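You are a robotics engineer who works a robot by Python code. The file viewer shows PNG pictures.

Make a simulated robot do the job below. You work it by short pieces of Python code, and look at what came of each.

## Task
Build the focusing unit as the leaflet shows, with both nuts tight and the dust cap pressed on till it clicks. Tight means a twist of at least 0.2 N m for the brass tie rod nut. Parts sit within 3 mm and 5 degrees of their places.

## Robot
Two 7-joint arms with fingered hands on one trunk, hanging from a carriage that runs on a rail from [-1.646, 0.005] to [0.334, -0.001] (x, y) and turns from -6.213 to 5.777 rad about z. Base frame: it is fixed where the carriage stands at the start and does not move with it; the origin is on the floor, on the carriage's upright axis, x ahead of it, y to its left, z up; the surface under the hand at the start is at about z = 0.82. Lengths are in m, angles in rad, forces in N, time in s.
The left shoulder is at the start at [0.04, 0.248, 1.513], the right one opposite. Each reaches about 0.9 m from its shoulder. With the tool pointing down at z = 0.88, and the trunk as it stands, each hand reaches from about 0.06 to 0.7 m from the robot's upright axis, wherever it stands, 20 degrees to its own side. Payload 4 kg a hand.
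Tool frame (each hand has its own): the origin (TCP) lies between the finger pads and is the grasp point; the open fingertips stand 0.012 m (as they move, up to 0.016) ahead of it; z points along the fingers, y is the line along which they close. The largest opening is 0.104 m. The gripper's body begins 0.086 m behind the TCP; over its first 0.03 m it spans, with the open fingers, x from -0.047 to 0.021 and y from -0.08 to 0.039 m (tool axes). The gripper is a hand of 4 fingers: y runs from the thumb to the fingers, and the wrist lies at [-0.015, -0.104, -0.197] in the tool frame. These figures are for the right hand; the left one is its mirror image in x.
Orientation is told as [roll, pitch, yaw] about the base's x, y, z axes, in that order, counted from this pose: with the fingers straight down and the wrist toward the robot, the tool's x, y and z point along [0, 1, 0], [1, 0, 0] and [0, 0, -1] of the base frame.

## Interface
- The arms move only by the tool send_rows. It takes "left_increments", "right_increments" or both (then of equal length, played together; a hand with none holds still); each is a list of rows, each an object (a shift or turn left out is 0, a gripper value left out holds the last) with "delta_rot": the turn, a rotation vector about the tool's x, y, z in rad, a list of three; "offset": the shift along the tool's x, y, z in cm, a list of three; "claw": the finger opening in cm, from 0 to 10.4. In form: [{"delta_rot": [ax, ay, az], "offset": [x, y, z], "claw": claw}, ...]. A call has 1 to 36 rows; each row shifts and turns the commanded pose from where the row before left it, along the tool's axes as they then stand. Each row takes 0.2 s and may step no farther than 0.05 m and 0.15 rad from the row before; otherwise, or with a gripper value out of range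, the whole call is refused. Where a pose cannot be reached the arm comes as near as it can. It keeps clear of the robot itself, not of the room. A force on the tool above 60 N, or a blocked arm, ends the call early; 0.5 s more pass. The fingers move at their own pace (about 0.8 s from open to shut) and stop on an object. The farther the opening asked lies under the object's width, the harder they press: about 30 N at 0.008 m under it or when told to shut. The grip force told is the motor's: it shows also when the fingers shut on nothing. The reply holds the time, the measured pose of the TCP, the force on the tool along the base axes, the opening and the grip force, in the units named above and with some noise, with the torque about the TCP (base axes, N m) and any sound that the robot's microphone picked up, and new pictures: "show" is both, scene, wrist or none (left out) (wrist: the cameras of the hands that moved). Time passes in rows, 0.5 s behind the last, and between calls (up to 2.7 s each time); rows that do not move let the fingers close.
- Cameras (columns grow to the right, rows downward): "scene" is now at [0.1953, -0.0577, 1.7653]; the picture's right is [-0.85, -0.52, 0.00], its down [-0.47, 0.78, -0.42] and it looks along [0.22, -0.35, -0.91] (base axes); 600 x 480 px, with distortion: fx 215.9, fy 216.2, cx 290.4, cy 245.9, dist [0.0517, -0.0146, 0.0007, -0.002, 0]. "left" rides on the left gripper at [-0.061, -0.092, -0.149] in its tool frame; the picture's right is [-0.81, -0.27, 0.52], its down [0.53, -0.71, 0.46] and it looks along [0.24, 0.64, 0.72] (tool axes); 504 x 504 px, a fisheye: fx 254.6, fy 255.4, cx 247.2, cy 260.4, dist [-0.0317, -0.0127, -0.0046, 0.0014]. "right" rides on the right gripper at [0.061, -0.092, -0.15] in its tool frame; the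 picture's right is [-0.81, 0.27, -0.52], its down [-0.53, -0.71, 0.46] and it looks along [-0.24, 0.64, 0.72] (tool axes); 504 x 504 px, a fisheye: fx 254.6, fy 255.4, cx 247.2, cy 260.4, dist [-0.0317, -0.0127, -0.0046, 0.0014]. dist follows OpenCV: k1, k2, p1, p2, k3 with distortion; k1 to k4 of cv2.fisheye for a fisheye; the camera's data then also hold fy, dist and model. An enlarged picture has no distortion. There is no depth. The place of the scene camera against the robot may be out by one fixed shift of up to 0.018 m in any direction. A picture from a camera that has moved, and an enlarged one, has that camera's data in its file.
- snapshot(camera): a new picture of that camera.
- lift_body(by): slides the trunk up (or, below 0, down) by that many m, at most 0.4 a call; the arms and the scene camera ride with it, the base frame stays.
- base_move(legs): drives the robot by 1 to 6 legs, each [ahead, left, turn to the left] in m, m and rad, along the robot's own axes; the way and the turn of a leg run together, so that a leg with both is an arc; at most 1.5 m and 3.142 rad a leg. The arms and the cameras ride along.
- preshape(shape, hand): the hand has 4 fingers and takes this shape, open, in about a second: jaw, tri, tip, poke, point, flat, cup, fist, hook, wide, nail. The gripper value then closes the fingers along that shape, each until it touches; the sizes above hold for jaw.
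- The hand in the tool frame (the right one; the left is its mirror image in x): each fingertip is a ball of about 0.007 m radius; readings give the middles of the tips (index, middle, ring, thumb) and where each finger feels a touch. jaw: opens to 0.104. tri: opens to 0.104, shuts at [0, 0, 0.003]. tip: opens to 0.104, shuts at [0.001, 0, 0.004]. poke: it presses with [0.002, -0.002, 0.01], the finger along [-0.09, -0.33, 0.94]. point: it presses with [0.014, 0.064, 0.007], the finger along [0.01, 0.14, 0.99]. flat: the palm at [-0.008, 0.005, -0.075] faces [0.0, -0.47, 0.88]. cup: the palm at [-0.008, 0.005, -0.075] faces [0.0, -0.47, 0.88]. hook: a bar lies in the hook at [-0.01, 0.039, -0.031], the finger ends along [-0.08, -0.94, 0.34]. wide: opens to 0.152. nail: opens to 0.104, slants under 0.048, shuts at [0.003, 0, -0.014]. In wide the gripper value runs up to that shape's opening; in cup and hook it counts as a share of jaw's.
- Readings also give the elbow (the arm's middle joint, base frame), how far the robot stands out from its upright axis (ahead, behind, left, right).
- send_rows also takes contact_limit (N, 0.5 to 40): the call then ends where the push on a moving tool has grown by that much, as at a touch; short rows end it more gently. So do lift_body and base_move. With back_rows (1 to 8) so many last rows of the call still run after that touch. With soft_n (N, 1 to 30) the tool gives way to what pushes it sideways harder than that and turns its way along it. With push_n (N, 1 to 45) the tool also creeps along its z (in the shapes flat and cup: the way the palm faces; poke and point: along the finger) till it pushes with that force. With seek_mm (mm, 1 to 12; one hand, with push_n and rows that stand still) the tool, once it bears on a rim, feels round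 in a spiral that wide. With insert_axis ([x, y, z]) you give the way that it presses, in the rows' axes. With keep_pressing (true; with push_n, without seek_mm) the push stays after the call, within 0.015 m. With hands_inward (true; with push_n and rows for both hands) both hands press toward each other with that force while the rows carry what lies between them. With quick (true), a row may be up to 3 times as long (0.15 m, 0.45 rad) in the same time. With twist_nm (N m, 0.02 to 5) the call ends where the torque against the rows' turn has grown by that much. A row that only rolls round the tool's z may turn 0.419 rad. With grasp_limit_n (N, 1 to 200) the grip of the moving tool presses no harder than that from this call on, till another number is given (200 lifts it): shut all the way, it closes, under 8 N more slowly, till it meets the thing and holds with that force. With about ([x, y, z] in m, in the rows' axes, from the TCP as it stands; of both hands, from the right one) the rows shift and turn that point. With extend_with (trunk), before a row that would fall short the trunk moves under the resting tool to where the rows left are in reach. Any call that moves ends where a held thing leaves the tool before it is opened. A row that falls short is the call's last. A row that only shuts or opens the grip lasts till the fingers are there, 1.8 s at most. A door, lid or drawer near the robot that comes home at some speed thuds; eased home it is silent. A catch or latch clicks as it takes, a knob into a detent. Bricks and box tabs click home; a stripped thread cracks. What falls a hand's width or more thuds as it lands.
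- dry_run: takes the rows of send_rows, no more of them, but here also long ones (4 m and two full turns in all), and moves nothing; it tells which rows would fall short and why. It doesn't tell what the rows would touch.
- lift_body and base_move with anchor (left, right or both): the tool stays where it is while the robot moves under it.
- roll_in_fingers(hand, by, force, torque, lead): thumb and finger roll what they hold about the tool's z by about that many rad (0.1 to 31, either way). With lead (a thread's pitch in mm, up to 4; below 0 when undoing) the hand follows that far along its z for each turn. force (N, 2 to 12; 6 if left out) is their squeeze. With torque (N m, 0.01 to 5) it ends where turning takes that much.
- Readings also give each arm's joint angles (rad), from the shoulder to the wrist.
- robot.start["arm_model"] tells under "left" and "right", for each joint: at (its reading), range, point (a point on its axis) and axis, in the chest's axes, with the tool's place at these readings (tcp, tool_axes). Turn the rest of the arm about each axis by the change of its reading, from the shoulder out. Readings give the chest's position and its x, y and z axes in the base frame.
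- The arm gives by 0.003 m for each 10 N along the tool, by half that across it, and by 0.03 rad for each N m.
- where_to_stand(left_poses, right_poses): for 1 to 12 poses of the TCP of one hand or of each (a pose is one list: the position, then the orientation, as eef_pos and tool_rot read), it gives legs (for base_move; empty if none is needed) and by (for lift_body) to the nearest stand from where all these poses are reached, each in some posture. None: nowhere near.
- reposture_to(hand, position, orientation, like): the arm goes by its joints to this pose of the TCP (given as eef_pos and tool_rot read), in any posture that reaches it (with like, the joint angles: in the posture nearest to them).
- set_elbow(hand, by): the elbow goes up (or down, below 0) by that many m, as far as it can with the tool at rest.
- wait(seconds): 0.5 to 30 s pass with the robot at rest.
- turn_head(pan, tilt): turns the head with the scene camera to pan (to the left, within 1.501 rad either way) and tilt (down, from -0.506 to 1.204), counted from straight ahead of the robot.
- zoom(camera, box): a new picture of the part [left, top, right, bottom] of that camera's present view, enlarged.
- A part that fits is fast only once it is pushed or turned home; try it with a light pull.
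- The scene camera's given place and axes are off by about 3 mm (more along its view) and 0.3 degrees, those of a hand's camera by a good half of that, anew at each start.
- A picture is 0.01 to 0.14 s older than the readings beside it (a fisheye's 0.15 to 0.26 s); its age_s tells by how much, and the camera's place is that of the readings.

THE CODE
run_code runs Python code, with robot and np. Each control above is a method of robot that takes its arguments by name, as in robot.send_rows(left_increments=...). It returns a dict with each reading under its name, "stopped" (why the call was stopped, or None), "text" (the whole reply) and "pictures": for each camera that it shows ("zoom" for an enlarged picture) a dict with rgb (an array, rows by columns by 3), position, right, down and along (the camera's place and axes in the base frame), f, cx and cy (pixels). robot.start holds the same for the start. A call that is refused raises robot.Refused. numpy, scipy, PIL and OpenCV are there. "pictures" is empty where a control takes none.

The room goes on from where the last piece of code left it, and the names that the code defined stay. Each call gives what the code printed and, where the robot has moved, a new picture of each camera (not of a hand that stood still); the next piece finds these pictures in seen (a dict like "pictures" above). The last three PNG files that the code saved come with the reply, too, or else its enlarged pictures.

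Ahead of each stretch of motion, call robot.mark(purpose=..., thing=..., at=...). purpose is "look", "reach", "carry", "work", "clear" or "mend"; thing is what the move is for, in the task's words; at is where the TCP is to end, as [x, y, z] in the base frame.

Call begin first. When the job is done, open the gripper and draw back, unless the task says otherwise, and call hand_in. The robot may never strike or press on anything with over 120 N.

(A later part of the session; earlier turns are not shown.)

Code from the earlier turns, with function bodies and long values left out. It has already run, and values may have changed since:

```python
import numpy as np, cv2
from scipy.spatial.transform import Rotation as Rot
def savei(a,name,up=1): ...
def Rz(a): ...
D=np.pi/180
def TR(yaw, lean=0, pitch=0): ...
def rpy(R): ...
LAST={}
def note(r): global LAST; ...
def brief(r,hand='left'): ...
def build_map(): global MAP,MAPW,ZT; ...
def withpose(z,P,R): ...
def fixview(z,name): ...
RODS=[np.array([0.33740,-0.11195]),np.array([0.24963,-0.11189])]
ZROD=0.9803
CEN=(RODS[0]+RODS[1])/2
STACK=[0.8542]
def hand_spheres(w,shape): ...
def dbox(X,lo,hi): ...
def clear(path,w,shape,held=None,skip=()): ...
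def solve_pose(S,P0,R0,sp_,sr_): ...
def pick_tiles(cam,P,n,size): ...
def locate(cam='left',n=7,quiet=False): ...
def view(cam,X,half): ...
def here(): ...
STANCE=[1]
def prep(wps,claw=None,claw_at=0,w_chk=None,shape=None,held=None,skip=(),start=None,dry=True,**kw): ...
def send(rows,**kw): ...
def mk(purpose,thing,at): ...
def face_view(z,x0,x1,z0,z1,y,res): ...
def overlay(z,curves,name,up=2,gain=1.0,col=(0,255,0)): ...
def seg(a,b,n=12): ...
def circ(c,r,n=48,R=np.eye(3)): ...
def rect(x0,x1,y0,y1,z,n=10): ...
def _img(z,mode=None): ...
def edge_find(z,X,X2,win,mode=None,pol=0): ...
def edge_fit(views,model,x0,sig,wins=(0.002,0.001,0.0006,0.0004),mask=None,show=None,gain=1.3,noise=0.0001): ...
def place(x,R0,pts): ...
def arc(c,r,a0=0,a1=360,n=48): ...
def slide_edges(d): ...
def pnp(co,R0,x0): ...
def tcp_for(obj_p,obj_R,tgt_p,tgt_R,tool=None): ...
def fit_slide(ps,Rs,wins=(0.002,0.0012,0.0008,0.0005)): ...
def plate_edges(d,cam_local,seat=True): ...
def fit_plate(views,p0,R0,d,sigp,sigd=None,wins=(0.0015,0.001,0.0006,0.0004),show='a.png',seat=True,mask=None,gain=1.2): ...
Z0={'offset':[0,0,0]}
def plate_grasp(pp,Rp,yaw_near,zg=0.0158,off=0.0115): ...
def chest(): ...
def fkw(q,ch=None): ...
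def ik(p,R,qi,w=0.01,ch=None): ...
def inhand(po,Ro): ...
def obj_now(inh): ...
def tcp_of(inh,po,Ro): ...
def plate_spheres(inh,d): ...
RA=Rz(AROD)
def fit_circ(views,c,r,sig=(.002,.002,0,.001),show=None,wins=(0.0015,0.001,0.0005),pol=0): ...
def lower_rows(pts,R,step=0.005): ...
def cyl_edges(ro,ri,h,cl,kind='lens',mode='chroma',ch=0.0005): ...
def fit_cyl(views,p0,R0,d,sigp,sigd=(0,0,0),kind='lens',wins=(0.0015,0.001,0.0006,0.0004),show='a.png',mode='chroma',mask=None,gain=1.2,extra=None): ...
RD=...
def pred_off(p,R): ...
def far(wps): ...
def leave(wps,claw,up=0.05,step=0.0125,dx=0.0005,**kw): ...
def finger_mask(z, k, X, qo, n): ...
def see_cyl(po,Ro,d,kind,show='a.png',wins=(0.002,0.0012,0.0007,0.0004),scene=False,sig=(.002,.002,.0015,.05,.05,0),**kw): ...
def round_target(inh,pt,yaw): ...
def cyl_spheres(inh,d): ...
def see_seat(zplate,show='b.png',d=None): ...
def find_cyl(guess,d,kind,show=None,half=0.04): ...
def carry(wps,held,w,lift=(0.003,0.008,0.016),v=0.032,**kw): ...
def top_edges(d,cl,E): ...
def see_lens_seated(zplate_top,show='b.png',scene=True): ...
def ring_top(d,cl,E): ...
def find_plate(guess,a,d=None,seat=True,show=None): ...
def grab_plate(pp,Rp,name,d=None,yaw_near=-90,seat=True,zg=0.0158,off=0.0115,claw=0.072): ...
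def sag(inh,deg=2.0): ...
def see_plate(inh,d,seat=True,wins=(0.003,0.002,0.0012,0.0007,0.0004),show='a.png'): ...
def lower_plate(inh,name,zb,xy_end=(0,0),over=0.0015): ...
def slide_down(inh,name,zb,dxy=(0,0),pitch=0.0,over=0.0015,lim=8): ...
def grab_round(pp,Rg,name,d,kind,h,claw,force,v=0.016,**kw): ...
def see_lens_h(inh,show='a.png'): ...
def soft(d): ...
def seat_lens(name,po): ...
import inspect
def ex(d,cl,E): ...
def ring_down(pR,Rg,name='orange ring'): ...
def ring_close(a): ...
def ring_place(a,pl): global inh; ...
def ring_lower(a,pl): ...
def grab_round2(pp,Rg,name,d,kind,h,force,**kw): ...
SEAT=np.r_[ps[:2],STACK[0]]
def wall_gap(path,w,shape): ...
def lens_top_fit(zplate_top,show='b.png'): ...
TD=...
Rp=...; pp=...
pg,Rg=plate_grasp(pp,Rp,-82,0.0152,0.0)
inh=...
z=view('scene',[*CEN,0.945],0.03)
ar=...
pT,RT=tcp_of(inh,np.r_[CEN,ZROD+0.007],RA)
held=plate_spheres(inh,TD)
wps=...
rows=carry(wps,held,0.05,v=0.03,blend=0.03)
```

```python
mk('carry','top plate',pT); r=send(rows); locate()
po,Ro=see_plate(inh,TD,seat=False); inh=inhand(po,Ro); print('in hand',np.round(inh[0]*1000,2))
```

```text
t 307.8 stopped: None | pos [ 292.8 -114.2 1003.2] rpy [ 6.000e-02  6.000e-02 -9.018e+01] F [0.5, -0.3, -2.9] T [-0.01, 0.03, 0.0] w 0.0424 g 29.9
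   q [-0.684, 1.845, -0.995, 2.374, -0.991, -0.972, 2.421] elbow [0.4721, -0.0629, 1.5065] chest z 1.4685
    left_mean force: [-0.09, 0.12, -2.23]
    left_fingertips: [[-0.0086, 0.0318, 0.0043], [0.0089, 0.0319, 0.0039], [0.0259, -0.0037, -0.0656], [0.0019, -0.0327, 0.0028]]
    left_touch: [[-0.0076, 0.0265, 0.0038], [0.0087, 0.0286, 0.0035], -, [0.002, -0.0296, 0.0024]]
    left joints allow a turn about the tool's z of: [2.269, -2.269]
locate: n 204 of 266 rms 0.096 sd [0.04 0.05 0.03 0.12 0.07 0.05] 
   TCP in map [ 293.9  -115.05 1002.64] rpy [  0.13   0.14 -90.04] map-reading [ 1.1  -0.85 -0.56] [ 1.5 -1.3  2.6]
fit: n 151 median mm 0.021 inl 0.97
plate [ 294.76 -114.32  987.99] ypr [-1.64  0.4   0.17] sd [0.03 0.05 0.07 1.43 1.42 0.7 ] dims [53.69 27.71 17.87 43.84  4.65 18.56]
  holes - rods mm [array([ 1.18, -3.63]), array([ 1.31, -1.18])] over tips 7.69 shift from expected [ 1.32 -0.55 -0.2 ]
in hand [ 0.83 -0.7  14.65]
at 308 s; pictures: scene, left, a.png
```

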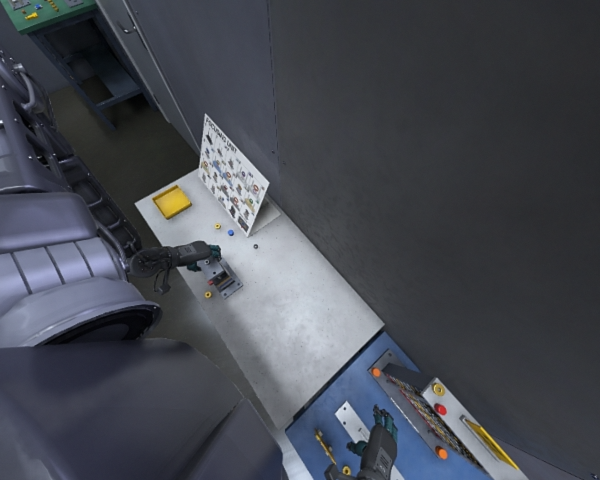

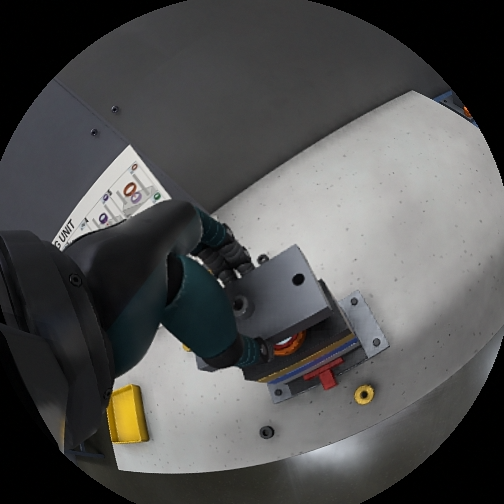

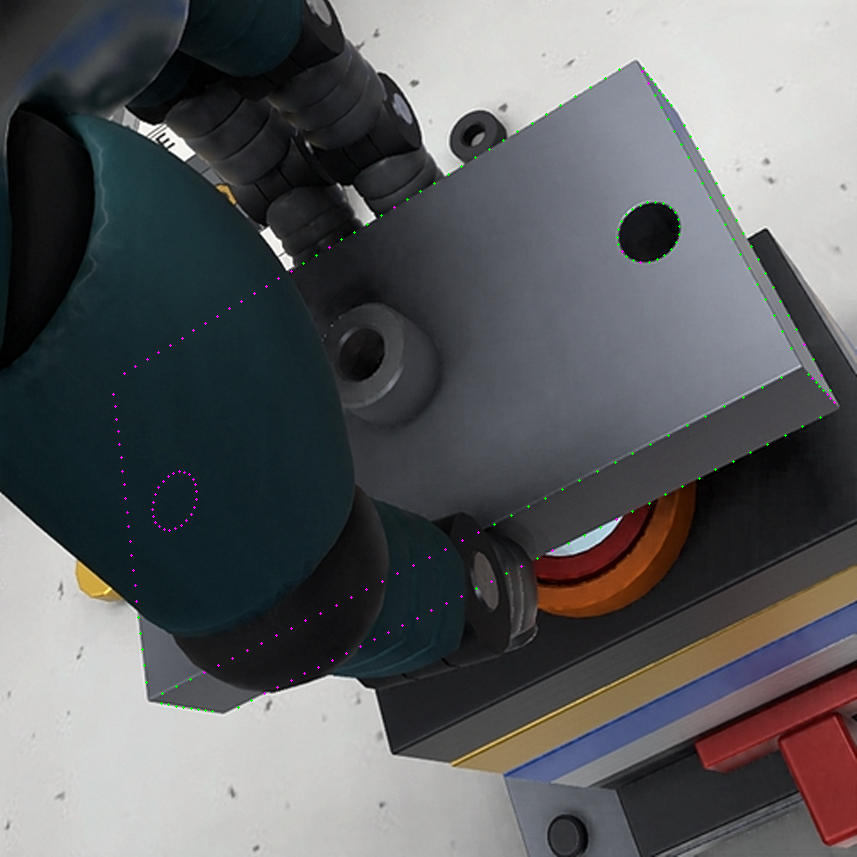

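```python
r=lower_plate(inh,'top plate',STACK[0],xy_end=(0.0003,0.0001))
po,Ro=see_plate(inh,TD,seat=False); print('over its place mm',round((po[2]-STACK[0])*1000,2))
```

```text
18
t 312.2 stopped: None | pos [ 292.5 -112.   956. ] rpy [  0.17   0.   -88.35] F [-1.6, -0.9, -0.5] T [-0.03, 0.02, -0.08] w 0.0427 g 30.1
   q [-0.677, 1.658, -0.963, 2.239, -0.976, -0.915, 2.347] elbow [0.4762, -0.0275, 1.4615] chest z 1.4685
    left_mean force: [-0.98, -1.46, -0.45]
    left_fingertips: [[-0.0086, 0.0318, 0.0043], [0.0089, 0.0319, 0.0039], [0.0259, -0.0037, -0.0656], [0.0007, -0.033, 0.0037]]
    left_touch: [[-0.0071, 0.0268, 0.0042], [0.0094, 0.028, 0.004], -, [0.0011, -0.0294, 0.0036]]
    left joints allow a turn about the tool's z of: [1.745, -2.618]
locate: n 187 of 251 rms 0.094 sd [0.04 0.04 0.03 0.1  0.07 0.06] 
   TCP in map [ 293.36 -112.13  956.6 ] rpy [ 1.700e-01  3.000e-02 -8.831e+01] map-reading [ 0.86 -0.13  0.6 ] [0.5 0.1 0.7]
fit: n 151 median mm 0.03 inl 0.97
plate [ 293.69 -111.44  941.91] ypr [ 0.32  0.12 -0.09] sd [0.04 0.05 0.08 1.45 1.5  0.72] dims [53.69 27.71 17.87 43.84  4.65 18.56]
  holes - rods mm [array([0.13, 0.76]), array([0.22, 0.21])] over tips -38.39 shift from expected [-0.51 -0.04 -0.05]
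over its place mm -0.06
at 312 s; pictures: scene, left, a.png
```

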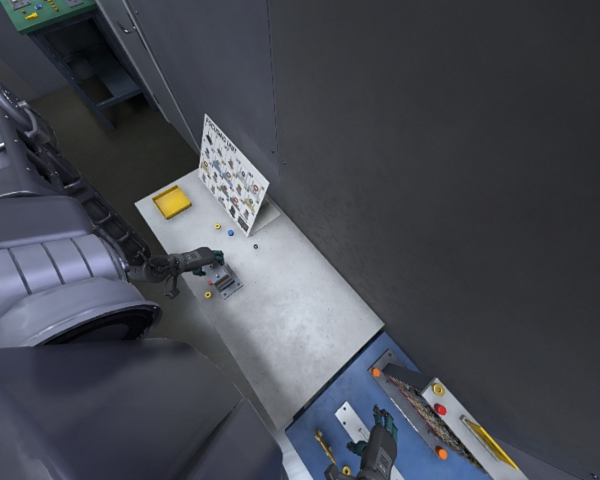

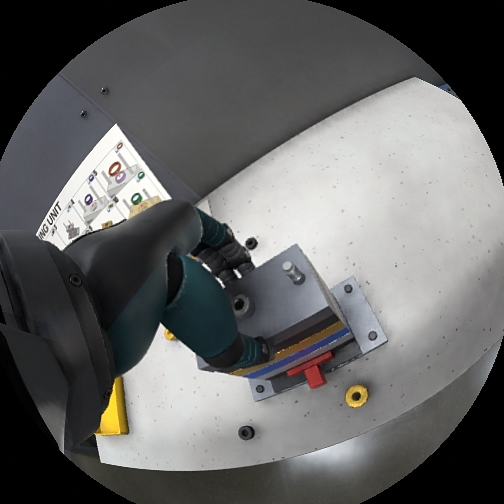

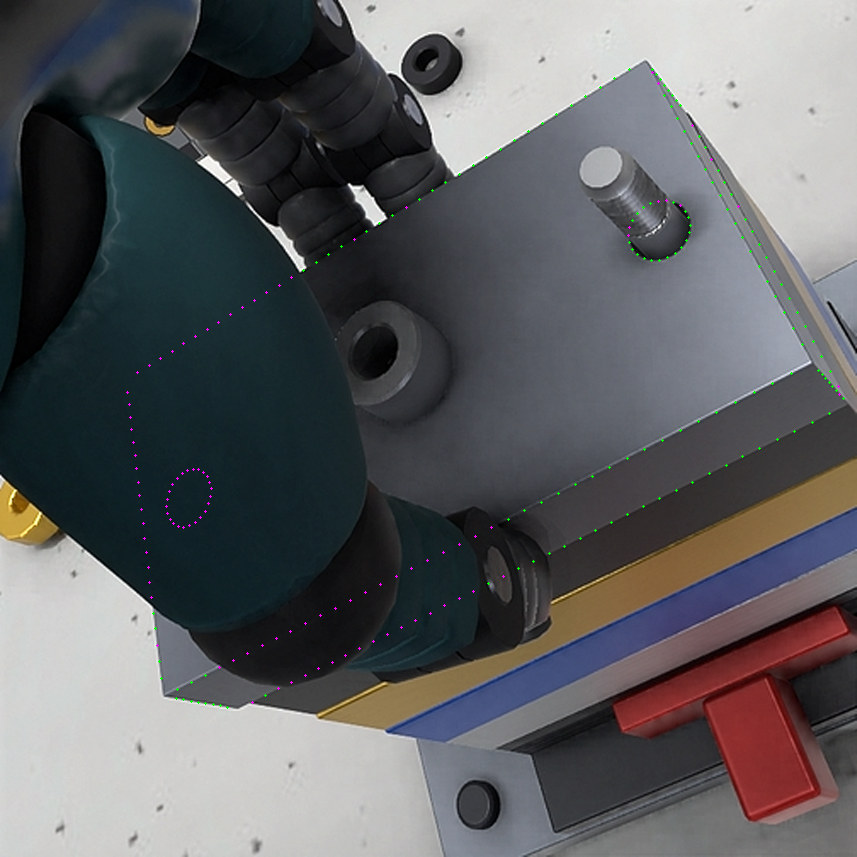

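```python
ztop=0.9419; STACK[0]=ztop+TD[2]; print(STACK)
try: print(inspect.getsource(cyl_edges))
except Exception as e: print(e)
ims=[]
SPV={}
for k,g in enumerate([(0.405,-0.029),(0.317,-0.293)]):
    zl=view('left',[*g,ZT+0.004],0.02); zs=view('scene',[*g,ZT+0.004],0.02); SPV[k]=(zl,zs)
    ims.append(np.hstack([cv2.resize(np.asarray(z['rgb']),(500,500*np.asarray(z['rgb']).shape[0]//np.asarray(z['rgb']).shape[1]))[:400] for z in (zl,zs)]))
savei(np.clip(np.vstack(ims)*1.3,0,255),'a.png',1.3)
```

```text
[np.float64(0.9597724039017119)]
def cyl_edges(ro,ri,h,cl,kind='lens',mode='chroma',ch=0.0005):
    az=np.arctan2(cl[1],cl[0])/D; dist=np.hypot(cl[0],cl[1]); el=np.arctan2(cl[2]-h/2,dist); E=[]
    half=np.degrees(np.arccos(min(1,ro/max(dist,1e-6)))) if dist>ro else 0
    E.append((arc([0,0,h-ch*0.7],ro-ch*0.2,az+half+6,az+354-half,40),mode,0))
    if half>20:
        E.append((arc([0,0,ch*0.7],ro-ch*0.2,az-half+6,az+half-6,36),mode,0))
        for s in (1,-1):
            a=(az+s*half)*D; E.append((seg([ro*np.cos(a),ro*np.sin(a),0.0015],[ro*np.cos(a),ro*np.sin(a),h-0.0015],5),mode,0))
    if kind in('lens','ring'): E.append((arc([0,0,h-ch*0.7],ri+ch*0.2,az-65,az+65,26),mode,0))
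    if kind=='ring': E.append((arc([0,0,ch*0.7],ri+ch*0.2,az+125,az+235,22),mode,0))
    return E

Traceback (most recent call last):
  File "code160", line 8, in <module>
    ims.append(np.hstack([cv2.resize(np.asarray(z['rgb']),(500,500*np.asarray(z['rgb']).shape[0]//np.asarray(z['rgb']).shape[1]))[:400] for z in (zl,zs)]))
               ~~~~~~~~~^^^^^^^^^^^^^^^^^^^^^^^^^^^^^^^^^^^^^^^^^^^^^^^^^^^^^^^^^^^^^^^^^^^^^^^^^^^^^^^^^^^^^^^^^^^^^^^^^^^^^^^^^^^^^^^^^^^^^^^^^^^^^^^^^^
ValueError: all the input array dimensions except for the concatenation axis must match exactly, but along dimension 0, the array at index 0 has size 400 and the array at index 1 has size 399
at 312 s; pictures: 1722_zoom.png, 1723_zoom.png
```

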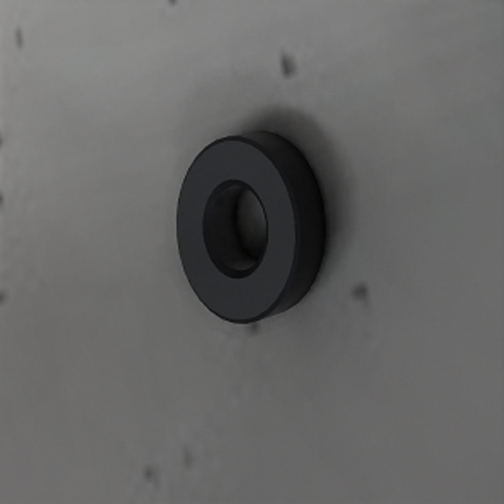

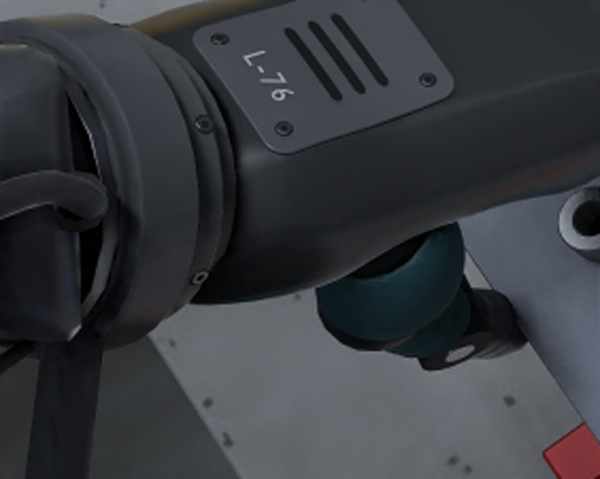

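```python
g=np.array([0.317,-0.293,ZT]); zl=view('left',g+[0,0,0.004],0.02); zs=view('scene',g+[0,0,0.004],0.02)
def sp_ex(d,cl,E):
    az=np.arctan2(cl[1],cl[0])/D
    return [e for e in E[:4] if len(e[0])]+[(arc([0,0,d[2]-0.0002],d[1]+0.0002,az-70,az+70,20),None,0)]
s2,_,SD=fit_cyl([zs],g,np.eye(3),[0.0098,0.0046,0.0065],[.004,.004,0,0,0,0],kind='lens',mode=None,wins=(0.004,0.003,0.002,0.001),show=None,extra=lambda d,cl,E:E[:2])
s2,_,SD=fit_cyl([zl,zs],s2,np.eye(3),SD,[.004,.004,0,0,0,0],sigd=(.001,.0005,.002),kind='lens',mode=None,wins=(0.002,0.001,0.0006,0.0004),show='a.png',extra=sp_ex,gain=2.0)
g=np.array([0.405,-0.029,ZT]); zl=view('left',g+[0,0,0.004],0.02)
s1,_,SD1=fit_cyl([zl],g,np.eye(3),SD,[.004,.004,0,0,0,0],kind='lens',mode=None,wins=(0.004,0.003,0.002,0.001),show=None,extra=lambda d,cl,E:E[:2])
s1,_,SD1=fit_cyl([zl],s1,np.eye(3),SD,[.004,.004,0,0,0,0],sigd=(.001,.0005,.002),kind='lens',mode=None,wins=(0.001,0.0006,0.0004),show='b.png',extra=sp_ex,gain=2.0)
```

```text
fit: n 57 median mm 0.258 inl 0.47
lens [ 317.05 -293.31  820.56] axis tilt deg [0. 0.] sd [0.04 0.06 0.   0.   0.  ] dims [9.8 4.6 6.5]
fit: n 127 median mm 0.053 inl 0.85
lens [ 316.22 -293.11  820.56] axis tilt deg [0. 0.] sd [0.04 0.03 0.   0.   0.  ] dims [10.03  4.3   8.02]
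fit: n 74 median mm 0.053 inl 1.0
lens [404.77 -30.62 820.56] axis tilt deg [0. 0.] sd [0.02 0.02 0.   0.   0.  ] dims [10.03  4.3   8.02]
fit: n 93 median mm 0.018 inl 0.97
lens [404.79 -30.62 820.56] axis tilt deg [0. 0.] sd [0.05 0.02 0.   0.   0.  ] dims [9.98 4.95 7.96]
at 312 s; pictures: a.png, b.png
```

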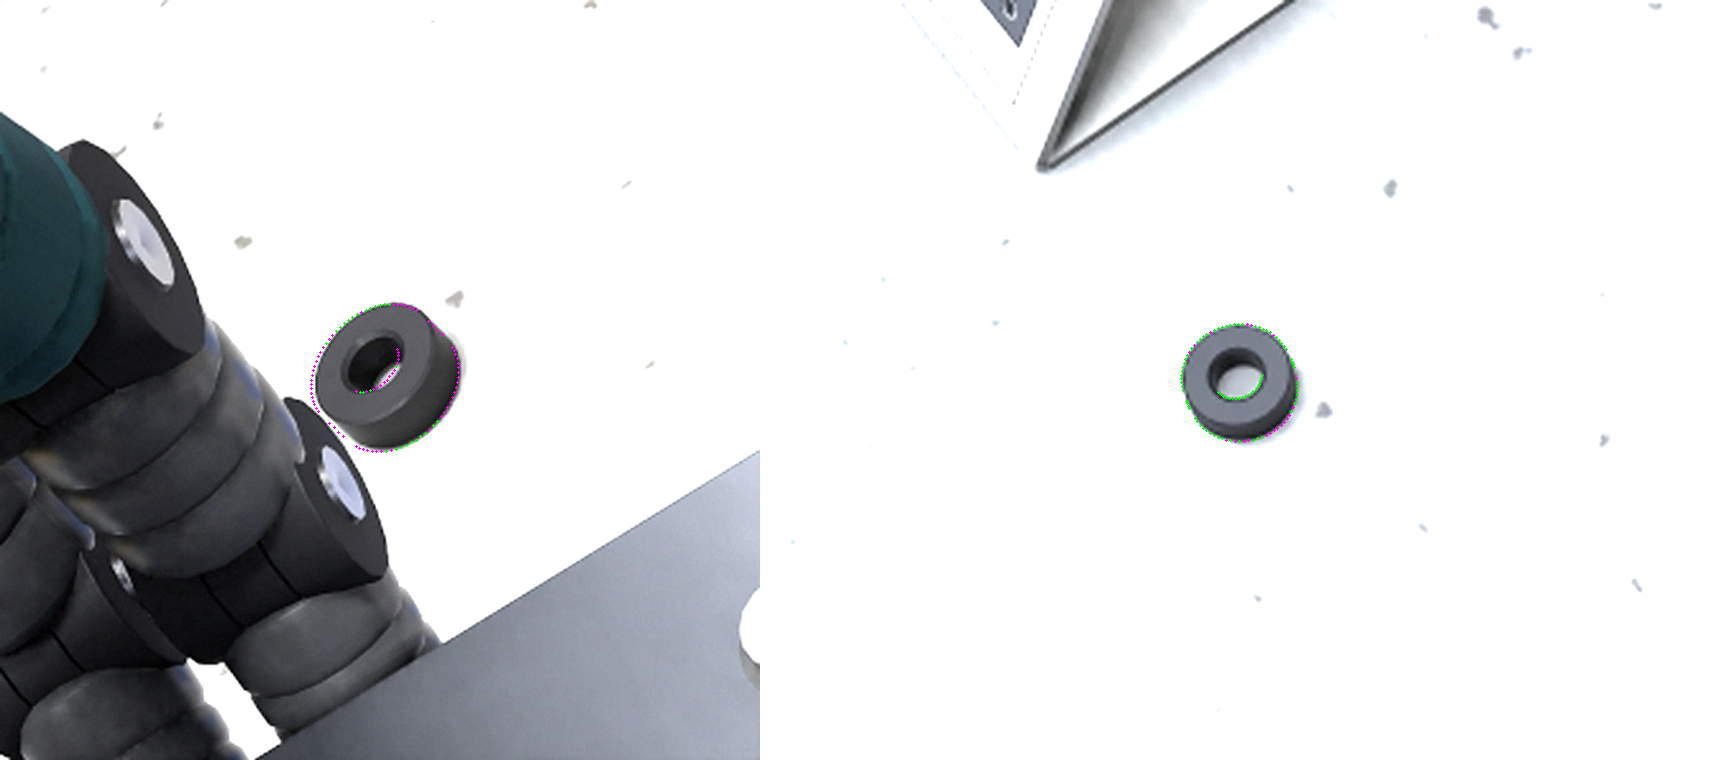

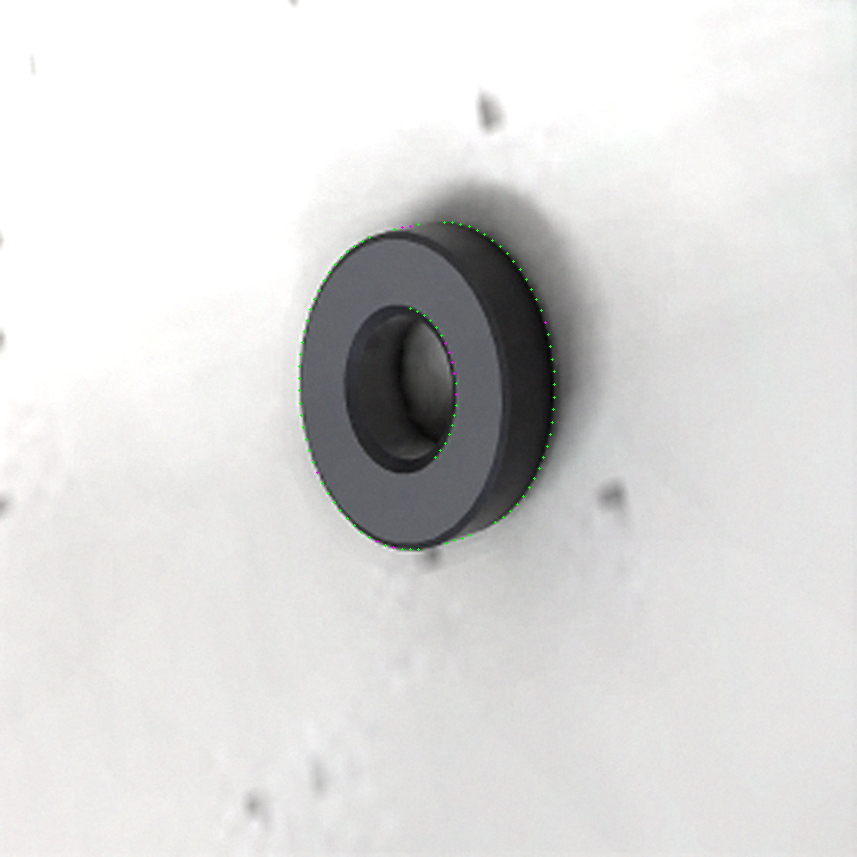

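```python
SD=np.array([0.00998,0.0046,0.008])
for sh in ('tip','nail'):
    try:
        C,Rr=hand_spheres(0.03,sh); print(sh,[(i,np.round(c*1000).astype(int).tolist(),round(r_*1000)) for i,(c,r_) in enumerate(zip(C,Rr)) if i>21])
    except Exception as e: print(sh,e)
def sim(seq,dz=0,q=None,verbose=True,ch=None):
    c,Rc=ch or chest(); ch=(c+[0,0,dz],Rc); q=np.array(LAST['left_joint angles']) if q is None else q; p,R=here()
    for name,p1,yaw in seq:
        R1=TR(yaw); Q=[];em=0
        rv=Rot.from_matrix(R.T@R1).as_rotvec(); n=max(2,int(max(np.linalg.norm(np.array(p1)-p)/0.04,np.linalg.norm(rv)/0.2)))
        for t in np.arange(1,n+1)/n:
            q,e=ik(p+(np.array(p1)-p)*t,R@Rot.from_rotvec(rv*t).as_matrix(),q,ch=ch); Q.append(q); em=max(em,e)
        Q=np.array(Q); p,R=np.array(p1),R1
        if name: print(f'{name:6s}',yaw,np.round(q,2),'elbow',np.round(fkw(q,ch)[2][3],2),'min|q6|',round(np.abs(Q[:,5]).min(),2),'max q4',round(Q[:,3].max(),2),'err',round(em,3))
    return q
def pick(n,xy,yaw,z=0.828): return [('',[*xy,0.96],yaw),(n,[*xy,z],yaw),('',[*xy,0.96],yaw)]
def put(n,xy,yaw,z=0.985): return [('',[*xy,z+0.025],yaw),(n,[*xy,z],yaw),('',[*xy,z+0.025],yaw)]
seq=[('up',[*CEN,1.005],-90)]+pick('s1',s1[:2],-80)+put('A',RODS[0],-90)+pick('s2',s2[:2],-105)+put('B',RODS[1],-100)+pick('n1',(0.263,-0.028),0)+put('B',RODS[1],-80)+pick('n2',(0.502,-0.217),-90)+put('A',RODS[0],-90)+pick('cap',(0.437,-0.245),-40)+put('noz',CEN,-90)
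for dz in (0,0.05): print('dz',dz); sim(seq,dz)
```

```text
tip [(22, [-2, -35, -85], 20), (23, [-2, -30, -50], 18), (24, [0, -27, -20], 11), (25, [0, -22, 2], 7), (26, [0, 32, -62], 11), (27, [0, 38, -35], 11), (28, [0, 29, -14], 9), (29, [0, 22, 3], 7), (30, [11, 30, -40], 12), (31, [11, 10, -38], 11), (32, [11, -5, -46], 9), (33, [30, 30, -40], 12), (34, [30, 10, -38], 11), (35, [30, -5, -46], 9)]
nail [(22, [-2, -35, -85], 20), (23, [-2, -30, -50], 18), (24, [0, -27, -20], 11), (25, [0, -22, 2], 7), (26, [0, 32, -62], 11), (27, [0, 38, -35], 11), (28, [0, 29, -14], 9), (29, [0, 22, 3], 7), (30, [11, 30, -40], 12), (31, [11, 10, -38], 11), (32, [11, -5, -46], 9), (33, [30, 30, -40], 12), (34, [30, 10, -38], 11), (35, [30, -5, -46], 9)]
dz 0
up     -90 [-0.67  1.85 -1.02  2.38 -1.01 -0.98  2.44] elbow [ 0.47 -0.07  1.51] min|q6| 0.95 max q4 2.38 err 0.0
s1     -80 [-0.61  1.32 -1.08  1.58 -1.35 -0.81  2.84] elbow [0.46 0.04 1.37] min|q6| 0.81 max q4 1.89 err 0.0
A      -90 [-0.65  1.85 -1.04  2.24 -1.1  -0.91  2.58] elbow [ 0.47 -0.06  1.51] min|q6| 0.91 max q4 2.27 err 0.0
s2     -105 [-0.23  1.13 -0.78  1.59 -0.32 -0.14  1.31] elbow [ 0.43 -0.    1.31] min|q6| 0.14 max q4 1.9 err 0.0
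B      -100 [-0.47  1.71 -1.15  2.36 -1.02 -0.85  2.17] elbow [ 0.48 -0.03  1.48] min|q6| 0.85 max q4 2.4 err 0.0
n1     0 [-0.43  0.97 -1.09  1.9  -0.21 -1.5   2.92] elbow [0.4  0.06 1.27] min|q6| 1.5 max q4 2.22 err 0.0
B      -80 [-0.49  1.61 -1.15  2.4  -0.82 -1.08  2.23] elbow [ 0.48 -0.02  1.45] min|q6| 1.08 max q4 2.44 err 0.0
n2     -90 [-0.1   1.34 -1.16  1.35 -1.57 -0.34  3.  ] elbow [ 0.46 -0.02  1.36] min|q6| 0.29 max q4 1.63 err 0.126
A      -90 [ 0.72  1.88 -2.22  2.24 -1.14 -0.6   2.36] elbow [0.46 0.05 1.51] min|q6| 0.57 max q4 2.27 err 0.0
cap    -40 [ 0.68  1.24 -2.01  1.62 -0.17 -0.84  2.62] elbow [ 0.45 -0.09  1.36] min|q6| 0.84 max q4 1.92 err 0.0
noz    -90 [ 0.6   1.78 -2.17  2.32 -1.02 -0.75  2.24] elbow [0.47 0.03 1.49] min|q6| 0.73 max q4 2.36 err 0.0
dz 0.05
up     -90 [-0.67  1.67 -0.97  2.23 -1.   -0.89  2.36] elbow [ 0.48 -0.03  1.51] min|q6| 0.86 max q4 2.23 err 0.0
s1     -80 [-0.55  1.15 -1.06  1.37 -1.46 -0.73  2.9 ] elbow [0.43 0.05 1.38] min|q6| 0.73 max q4 1.72 err 0.0
A      -90 [-0.63  1.66 -1.    2.09 -1.1  -0.82  2.51] elbow [ 0.48 -0.03  1.51] min|q6| 0.82 max q4 2.13 err 0.0
s2     -105 [-0.16  0.98 -0.81  1.38 -0.62 -0.06  1.53] elbow [ 0.41 -0.    1.32] min|q6| 0.06 max q4 1.73 err 0.0
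B      -100 [-0.47  1.54 -1.13  2.2  -1.02 -0.79  2.13] elbow [ 0.47 -0.01  1.48] min|q6| 0.79 max q4 2.24 err 0.0
n1     0 [-0.47  0.82 -1.    1.7  -0.27 -1.39  2.86] elbow [0.37 0.07 1.3 ] min|q6| 1.39 max q4 2.04 err 0.0
B      -80 [-0.5   1.46 -1.1   2.24 -0.83 -1.02  2.19] elbow [0.47 0.01 1.46] min|q6| 1.02 max q4 2.28 err 0.0
n2     -90 [ 0.04  1.19 -1.32  1.16 -1.57 -0.36  3.  ] elbow [ 0.44 -0.03  1.37] min|q6| 0.33 max q4 1.48 err 0.185
A      -90 [ 1.03  1.72 -2.57  2.09 -1.13 -0.66  2.4 ] elbow [0.47 0.03 1.51] min|q6| 0.6 max q4 2.13 err 0.0
cap    -40 [ 0.8   1.02 -2.32  1.41 -0.16 -0.81  2.87] elbow [ 0.42 -0.14  1.37] min|q6| 0.81 max q4 1.76 err 0.0
noz    -90 [ 0.88  1.6  -2.48  2.17 -1.01 -0.83  2.31] elbow [ 0.47 -0.    1.49] min|q6| 0.79 max q4 2.21 err 0.0
at 312 s; pictures: none, as the robot has not moved
```

```python
import time
def sim2(seq,x,hd,dz,q0=None):
    Rc=Rz(hd); ch=(np.array([x,0.003,1.4685+dz]),Rc); q=np.array(LAST['left_joint angles']) if q0 is None else q0
    p,R,_=fkw(q,ch); out=[]; Q=[]; em=0
    for name,p1,yaw in seq:
        R1=TR(yaw); rv=Rot.from_matrix(R.T@R1).as_rotvec(); n=max(2,int(max(np.linalg.norm(np.array(p1)-p)/0.06,np.linalg.norm(rv)/0.3)))
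        for t in np.arange(1,n+1)/n:
            q,e=ik(p+(np.array(p1)-p)*t,R@Rot.from_rotvec(rv*t).as_matrix(),q,ch=ch); Q.append(q); em=max(em,e)
        p,R=np.array(p1),R1
        if name: out.append((name,q.copy(),fkw(q,ch)[2][3]))
    Q=np.array(Q); return dict(q6=np.abs(Q[:,5]).min(),q4=Q[:,3].max(),q5=np.abs(Q[:,4]).max(),q7=np.abs(Q[:,6]).max(),err=em),out
print(chest()[0],np.round(chest()[1],2))
seq=pick('s1',s1[:2],-90)+put('A',RODS[0],-90)+pick('s2',s2[:2],-100)+put('B',RODS[1],-90)+pick('n1',(0.263,-0.028),-5)+put('B',RODS[1],-80)+pick('n2',(0.502,-0.217),-70)+put('A',RODS[0],-80)+pick('cap',(0.437,-0.245),-40)+put('noz',CEN,-80)
t0=time.time()
for hd in (-1.52,-1.1):
  for x in (0.05,0.15,0.25,0.32):
    for dz in (-0.04,0.03):
        m,out=sim2(seq,x,hd,dz); print(hd,x,dz,{k:round(float(v),2) for k,v in m.items()},round(time.time()-t0))
```

```text
[-9.9400e-02  1.0000e-04  1.4685e+00] [[ 0.05  1.    0.  ]
 [-1.    0.05  0.  ]
 [ 0.   -0.    1.  ]]
-1.52 0.05 -0.04 {'q6': 0.65, 'q4': 2.51, 'q5': 1.19, 'q7': 2.5, 'err': 0.29} 2
-1.52 0.05 0.03 {'q6': 0.51, 'q4': 2.44, 'q5': 1.28, 'q7': 2.57, 'err': 0.0} 4
-1.52 0.15 -0.04 {'q6': 0.83, 'q4': 2.51, 'q5': 1.14, 'q7': 2.43, 'err': 0.26} 5
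-1.52 0.15 0.03 {'q6': 0.68, 'q4': 2.43, 'q5': 1.16, 'q7': 2.55, 'err': 0.0} 6
-1.52 0.25 -0.04 {'q6': 0.94, 'q4': 2.51, 'q5': 1.24, 'q7': 2.49, 'err': 0.02} 8
-1.52 0.25 0.03 {'q6': 0.8, 'q4': 2.32, 'q5': 1.13, 'q7': 2.61, 'err': 0.0} 10
-1.52 0.32 -0.04 {'q6': 0.98, 'q4': 2.43, 'q5': 1.29, 'q7': 2.56, 'err': 0.0} 12
-1.52 0.32 0.03 {'q6': 0.84, 'q4': 2.31, 'q5': 1.19, 'q7': 2.71, 'err': 0.0} 13
-1.1 0.05 -0.04 {'q6': 0.4, 'q4': 2.51, 'q5': 0.92, 'q7': 2.23, 'err': 0.28} 14
-1.1 0.05 0.03 {'q6': 0.3, 'q4': 2.4, 'q5': 0.98, 'q7': 2.23, 'err': 0.0} 16
-1.1 0.15 -0.04 {'q6': 0.61, 'q4': 2.51, 'q5': 0.99, 'q7': 2.23, 'err': 0.25} 18
-1.1 0.15 0.03 {'q6': 0.51, 'q4': 2.39, 'q5': 1.0, 'q7': 2.29, 'err': 0.0} 19
-1.1 0.25 -0.04 {'q6': 0.78, 'q4': 2.51, 'q5': 1.23, 'q7': 2.26, 'err': 0.0} 21
-1.1 0.25 0.03 {'q6': 0.67, 'q4': 2.3, 'q5': 1.15, 'q7': 2.39, 'err': 0.0} 22
-1.1 0.32 -0.04 {'q6': 0.88, 'q4': 2.44, 'q5': 1.31, 'q7': 2.36, 'err': 0.0} 24
-1.1 0.32 0.03 {'q6': 0.7, 'q4': 2.31, 'q5': 1.23, 'q7': 2.51, 'err': 0.0} 25
at 312 s; pictures: none, as the robot has not moved
```

```python
seq=pick('s1',s1[:2],-90)+put('A',RODS[0],-90)+pick('s2',s2[:2],-95)+put('B',RODS[1],-90)+pick('n1',(0.263,-0.028),-5)+put('B',RODS[1],-80)+pick('n2',(0.502,-0.217),-70)+put('A',RODS[0],-80)+pick('cap',(0.437,-0.245),-40)+put('noz',CEN,-80)
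for x,dz in ((0.04,0.05),(0.08,0.045)):
    m,out=sim2(seq,x,-1.522,dz); print(x,dz,{k:round(float(v),2) for k,v in m.items()})
    for n,q,e in out: print('  ',n,np.round(q,2),np.round(e,2))
```

```text
0.04 0.05 {'q6': 0.52, 'q4': 2.37, 'q5': 1.33, 'q7': 2.6, 'err': 0.0}
   s1 [-0.56  1.04 -1.07  1.58 -1.33 -0.75  2.42] [0.55 0.08 1.35]
   A [-0.57  1.36 -1.01  2.27 -0.85 -0.96  1.95] [0.6  0.03 1.43]
   s2 [-0.09  0.82 -0.98  1.57 -0.47 -0.52  1.45] [ 0.51 -0.01  1.28]
   B [-0.47  1.1  -1.13  2.28 -0.8  -1.1   1.69] [0.56 0.05 1.36]
   n1 [-0.61  0.4  -0.82  1.62 -0.64 -1.49  2.6 ] [0.39 0.14 1.25]
   B [-0.53  1.02 -1.07  2.28 -0.79 -1.21  1.75] [0.55 0.07 1.35]
   n2 [-0.3   1.06 -0.89  1.5  -0.72 -0.54  2.18] [0.56 0.02 1.34]
   A [-0.53  1.31 -1.06  2.28 -0.79 -1.09  2.01] [0.59 0.03 1.42]
   cap [-0.19  0.86 -0.9   1.58 -0.34 -1.02  2.13] [0.52 0.01 1.29]
   noz [-0.47  1.19 -1.12  2.29 -0.78 -1.16  1.89] [0.58 0.04 1.38]
0.08 0.045 {'q6': 0.6, 'q4': 2.39, 'q5': 1.26, 'q7': 2.58, 'err': 0.0}
   s1 [-0.56  1.   -1.08  1.64 -1.26 -0.79  2.29] [0.58 0.08 1.34]
   A [-0.56  1.25 -1.03  2.3  -0.81 -1.02  1.81] [0.63 0.04 1.4 ]
   s2 [-0.08  0.76 -1.    1.6  -0.45 -0.6   1.4 ] [ 0.53 -0.01  1.26]
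   B [-0.46  0.98 -1.15  2.28 -0.8  -1.17  1.58] [0.58 0.07 1.32]
   n1 [-0.62  0.29 -0.82  1.59 -0.73 -1.51  2.58] [0.39 0.15 1.24]
   B [-0.51  0.9  -1.11  2.27 -0.82 -1.27  1.66] [0.56 0.08 1.31]
   n2 [-0.31  1.03 -0.89  1.59 -0.65 -0.63  2.08] [0.59 0.03 1.33]
   A [-0.53  1.2  -1.06  2.3  -0.78 -1.15  1.88] [0.62 0.05 1.38]
   cap [-0.22  0.78 -0.87  1.63 -0.38 -1.09  2.09] [0.54 0.02 1.27]
   noz [-0.48  1.06 -1.13  2.3  -0.78 -1.23  1.78] [0.6  0.06 1.35]
at 312 s; pictures: none, as the robot has not moved
```

```python
mk('clear','top plate',[0.293,-0.112,1.002])
r=send([{'claw':7.2}])
r=robot.lift_body(by=0.047); note(r); brief(r)
hd=r['robot x, y, heading'][2]; d=0.155
mk('reach','spacer',[0.447,-0.112,1.002])
r=robot.base_move(legs=[[d*np.cos(hd),-d*np.sin(hd),0]]); note(r); brief(r); print(r['robot x, y, heading'])
STANCE[0]=3; locate('left'); locate('scene')
```

```text
t 313.5 stopped: None | pos [ 292.1 -110.5  954.9] rpy [  0.17   0.23 -88.18] F [-0.6, 0.7, -0.7] T [0.02, -0.01, 0.01] w 0.0749 g 0.1
   q [-0.675, 1.653, -0.962, 2.238, -0.97, -0.913, 2.342] elbow [0.4749, -0.0258, 1.4622] chest z 1.4685
    left_mean force: [0.04, -0.9, 0.55]
    left_fingertips: [[-0.0098, 0.0437, 0.0042], [0.0095, 0.0436, 0.0039], [0.0256, -0.0066, -0.056], [0.0, -0.0446, 0.0027]]
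    left joints allow a turn about the tool's z of: [1.745, -2.618]
t 314.7 stopped: None | pos [ 292.2 -111.  1002.1] rpy [  0.17   0.11 -88.18] F [0.4, 0.4, -0.3] T [-0.03, -0.04, -0.02] w 0.0736 g 0.1
   q [-0.696, 1.655, -0.942, 2.236, -0.97, -0.915, 2.346] elbow [0.4764, -0.0289, 1.5066] chest z 1.5163
    left_fingertips: [[-0.0098, 0.0437, 0.0042], [0.0095, 0.0436, 0.0039], [0.0256, -0.0066, -0.056], [0.0005, -0.0439, 0.0023]]
t 316.4 stopped: None | pos [ 448.  -110.9 1001.8] rpy [  0.17   0.23 -88.18] F [0.1, 0.1, 0.2] T [-0.01, 0.01, -0.01] w 0.0736 g 0.1
   q [-0.696, 1.655, -0.942, 2.238, -0.97, -0.915, 2.346] elbow [0.63, -0.0275, 1.5017] chest z 1.5162
    left_fingertips: [[-0.0098, 0.0437, 0.0042], [0.0095, 0.0436, 0.0039], [0.0256, -0.0066, -0.056], [0.0005, -0.0439, 0.0023]]
[0.0561, -0.0011, -1.522]
locate: n 159 of 209 rms 0.081 sd [0.05 0.07 0.05 0.19 0.13 0.06] 
   TCP in map [ 447.25 -111.87 1002.03] rpy [  0.17   0.14 -88.17] map-reading [-0.75 -0.97  0.23] [-1.5 -0.   0.1]
locate scene n 303 of 363 rms 0.101 [ 0.4  4.  -7.6 -4.1  3.5 -4.1]
at 316 s; pictures: scene, right, left, 1743_zoom.png, 1744_zoom.png, 1745_zoom.png
```

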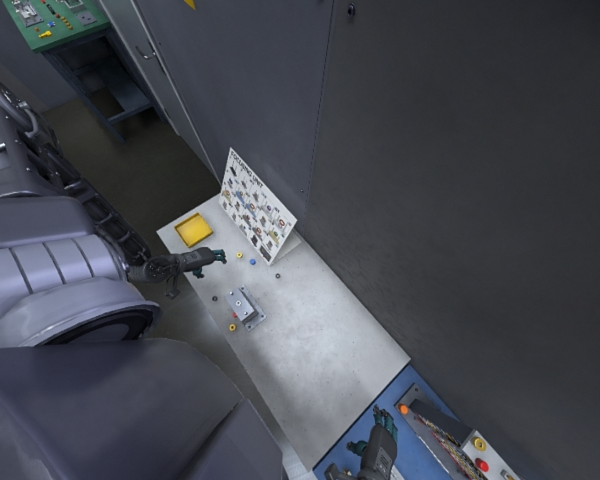

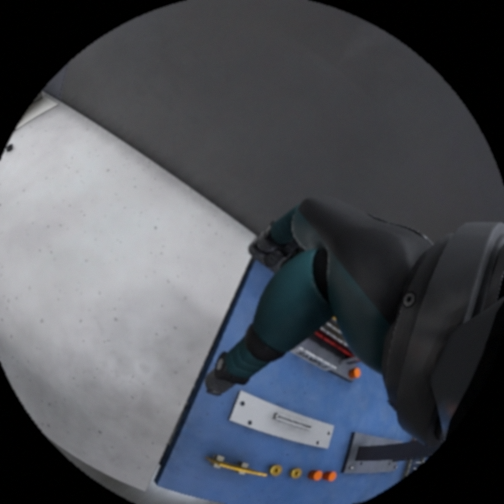

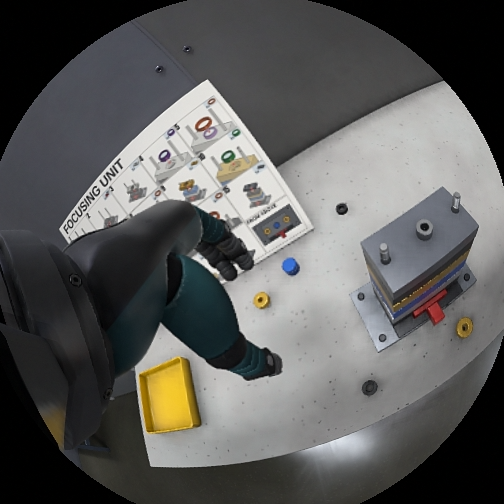

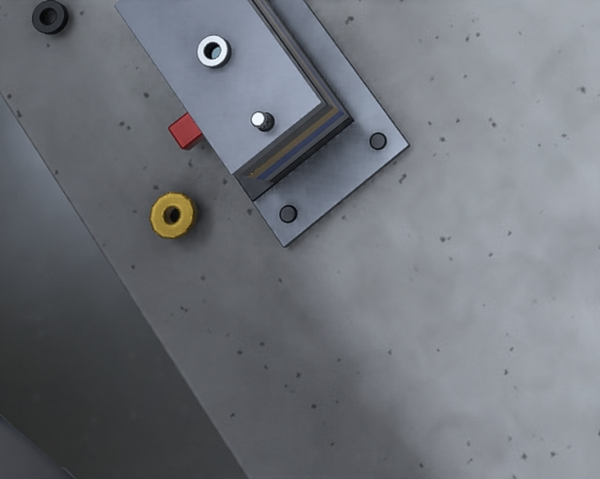

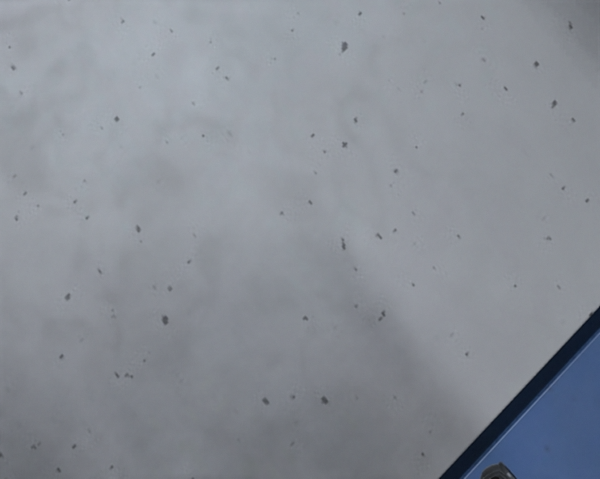

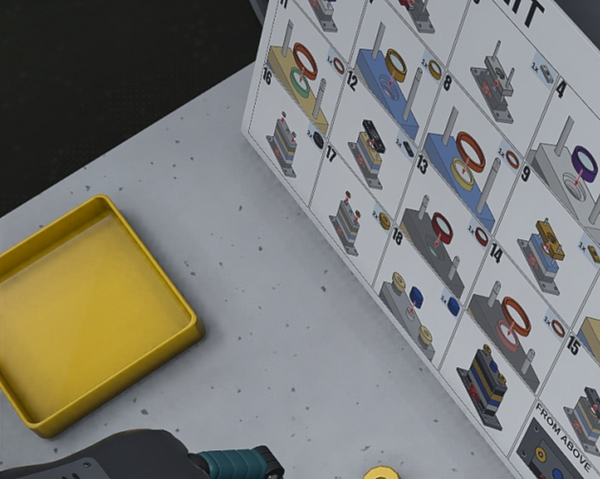

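```python
zA=view('left',[*CEN,0.93],0.075); savei(np.clip(np.asarray(zA['rgb'])*1.2,0,255),'a.png',2)
zn=view('left',[0.502,-0.217,0.828],0.02); zc=view('left',[0.437,-0.245,0.83],0.02)
zns=view('scene',[0.502,-0.217,0.828],0.02); zcs=view('scene',[0.437,-0.245,0.83],0.02)
def sq(z,n=500):
    im=np.asarray(z['rgb']); h,w=im.shape[:2]; m=min(h,w); return cv2.resize(im[(h-m)//2:(h-m)//2+m,(w-m)//2:(w-m)//2+m],(n,n),interpolation=cv2.INTER_CUBIC)
savei(np.vstack([np.hstack([sq(zn),sq(zc)]),np.hstack([sq(zns),sq(zcs)])]),'b.png',1.2)
zL=view('left',[0.50,-0.305,0.85],0.10); savei(zL['rgb'],'c.png',2)
```

```text
at 316 s; pictures: a.png, b.png, c.png
```

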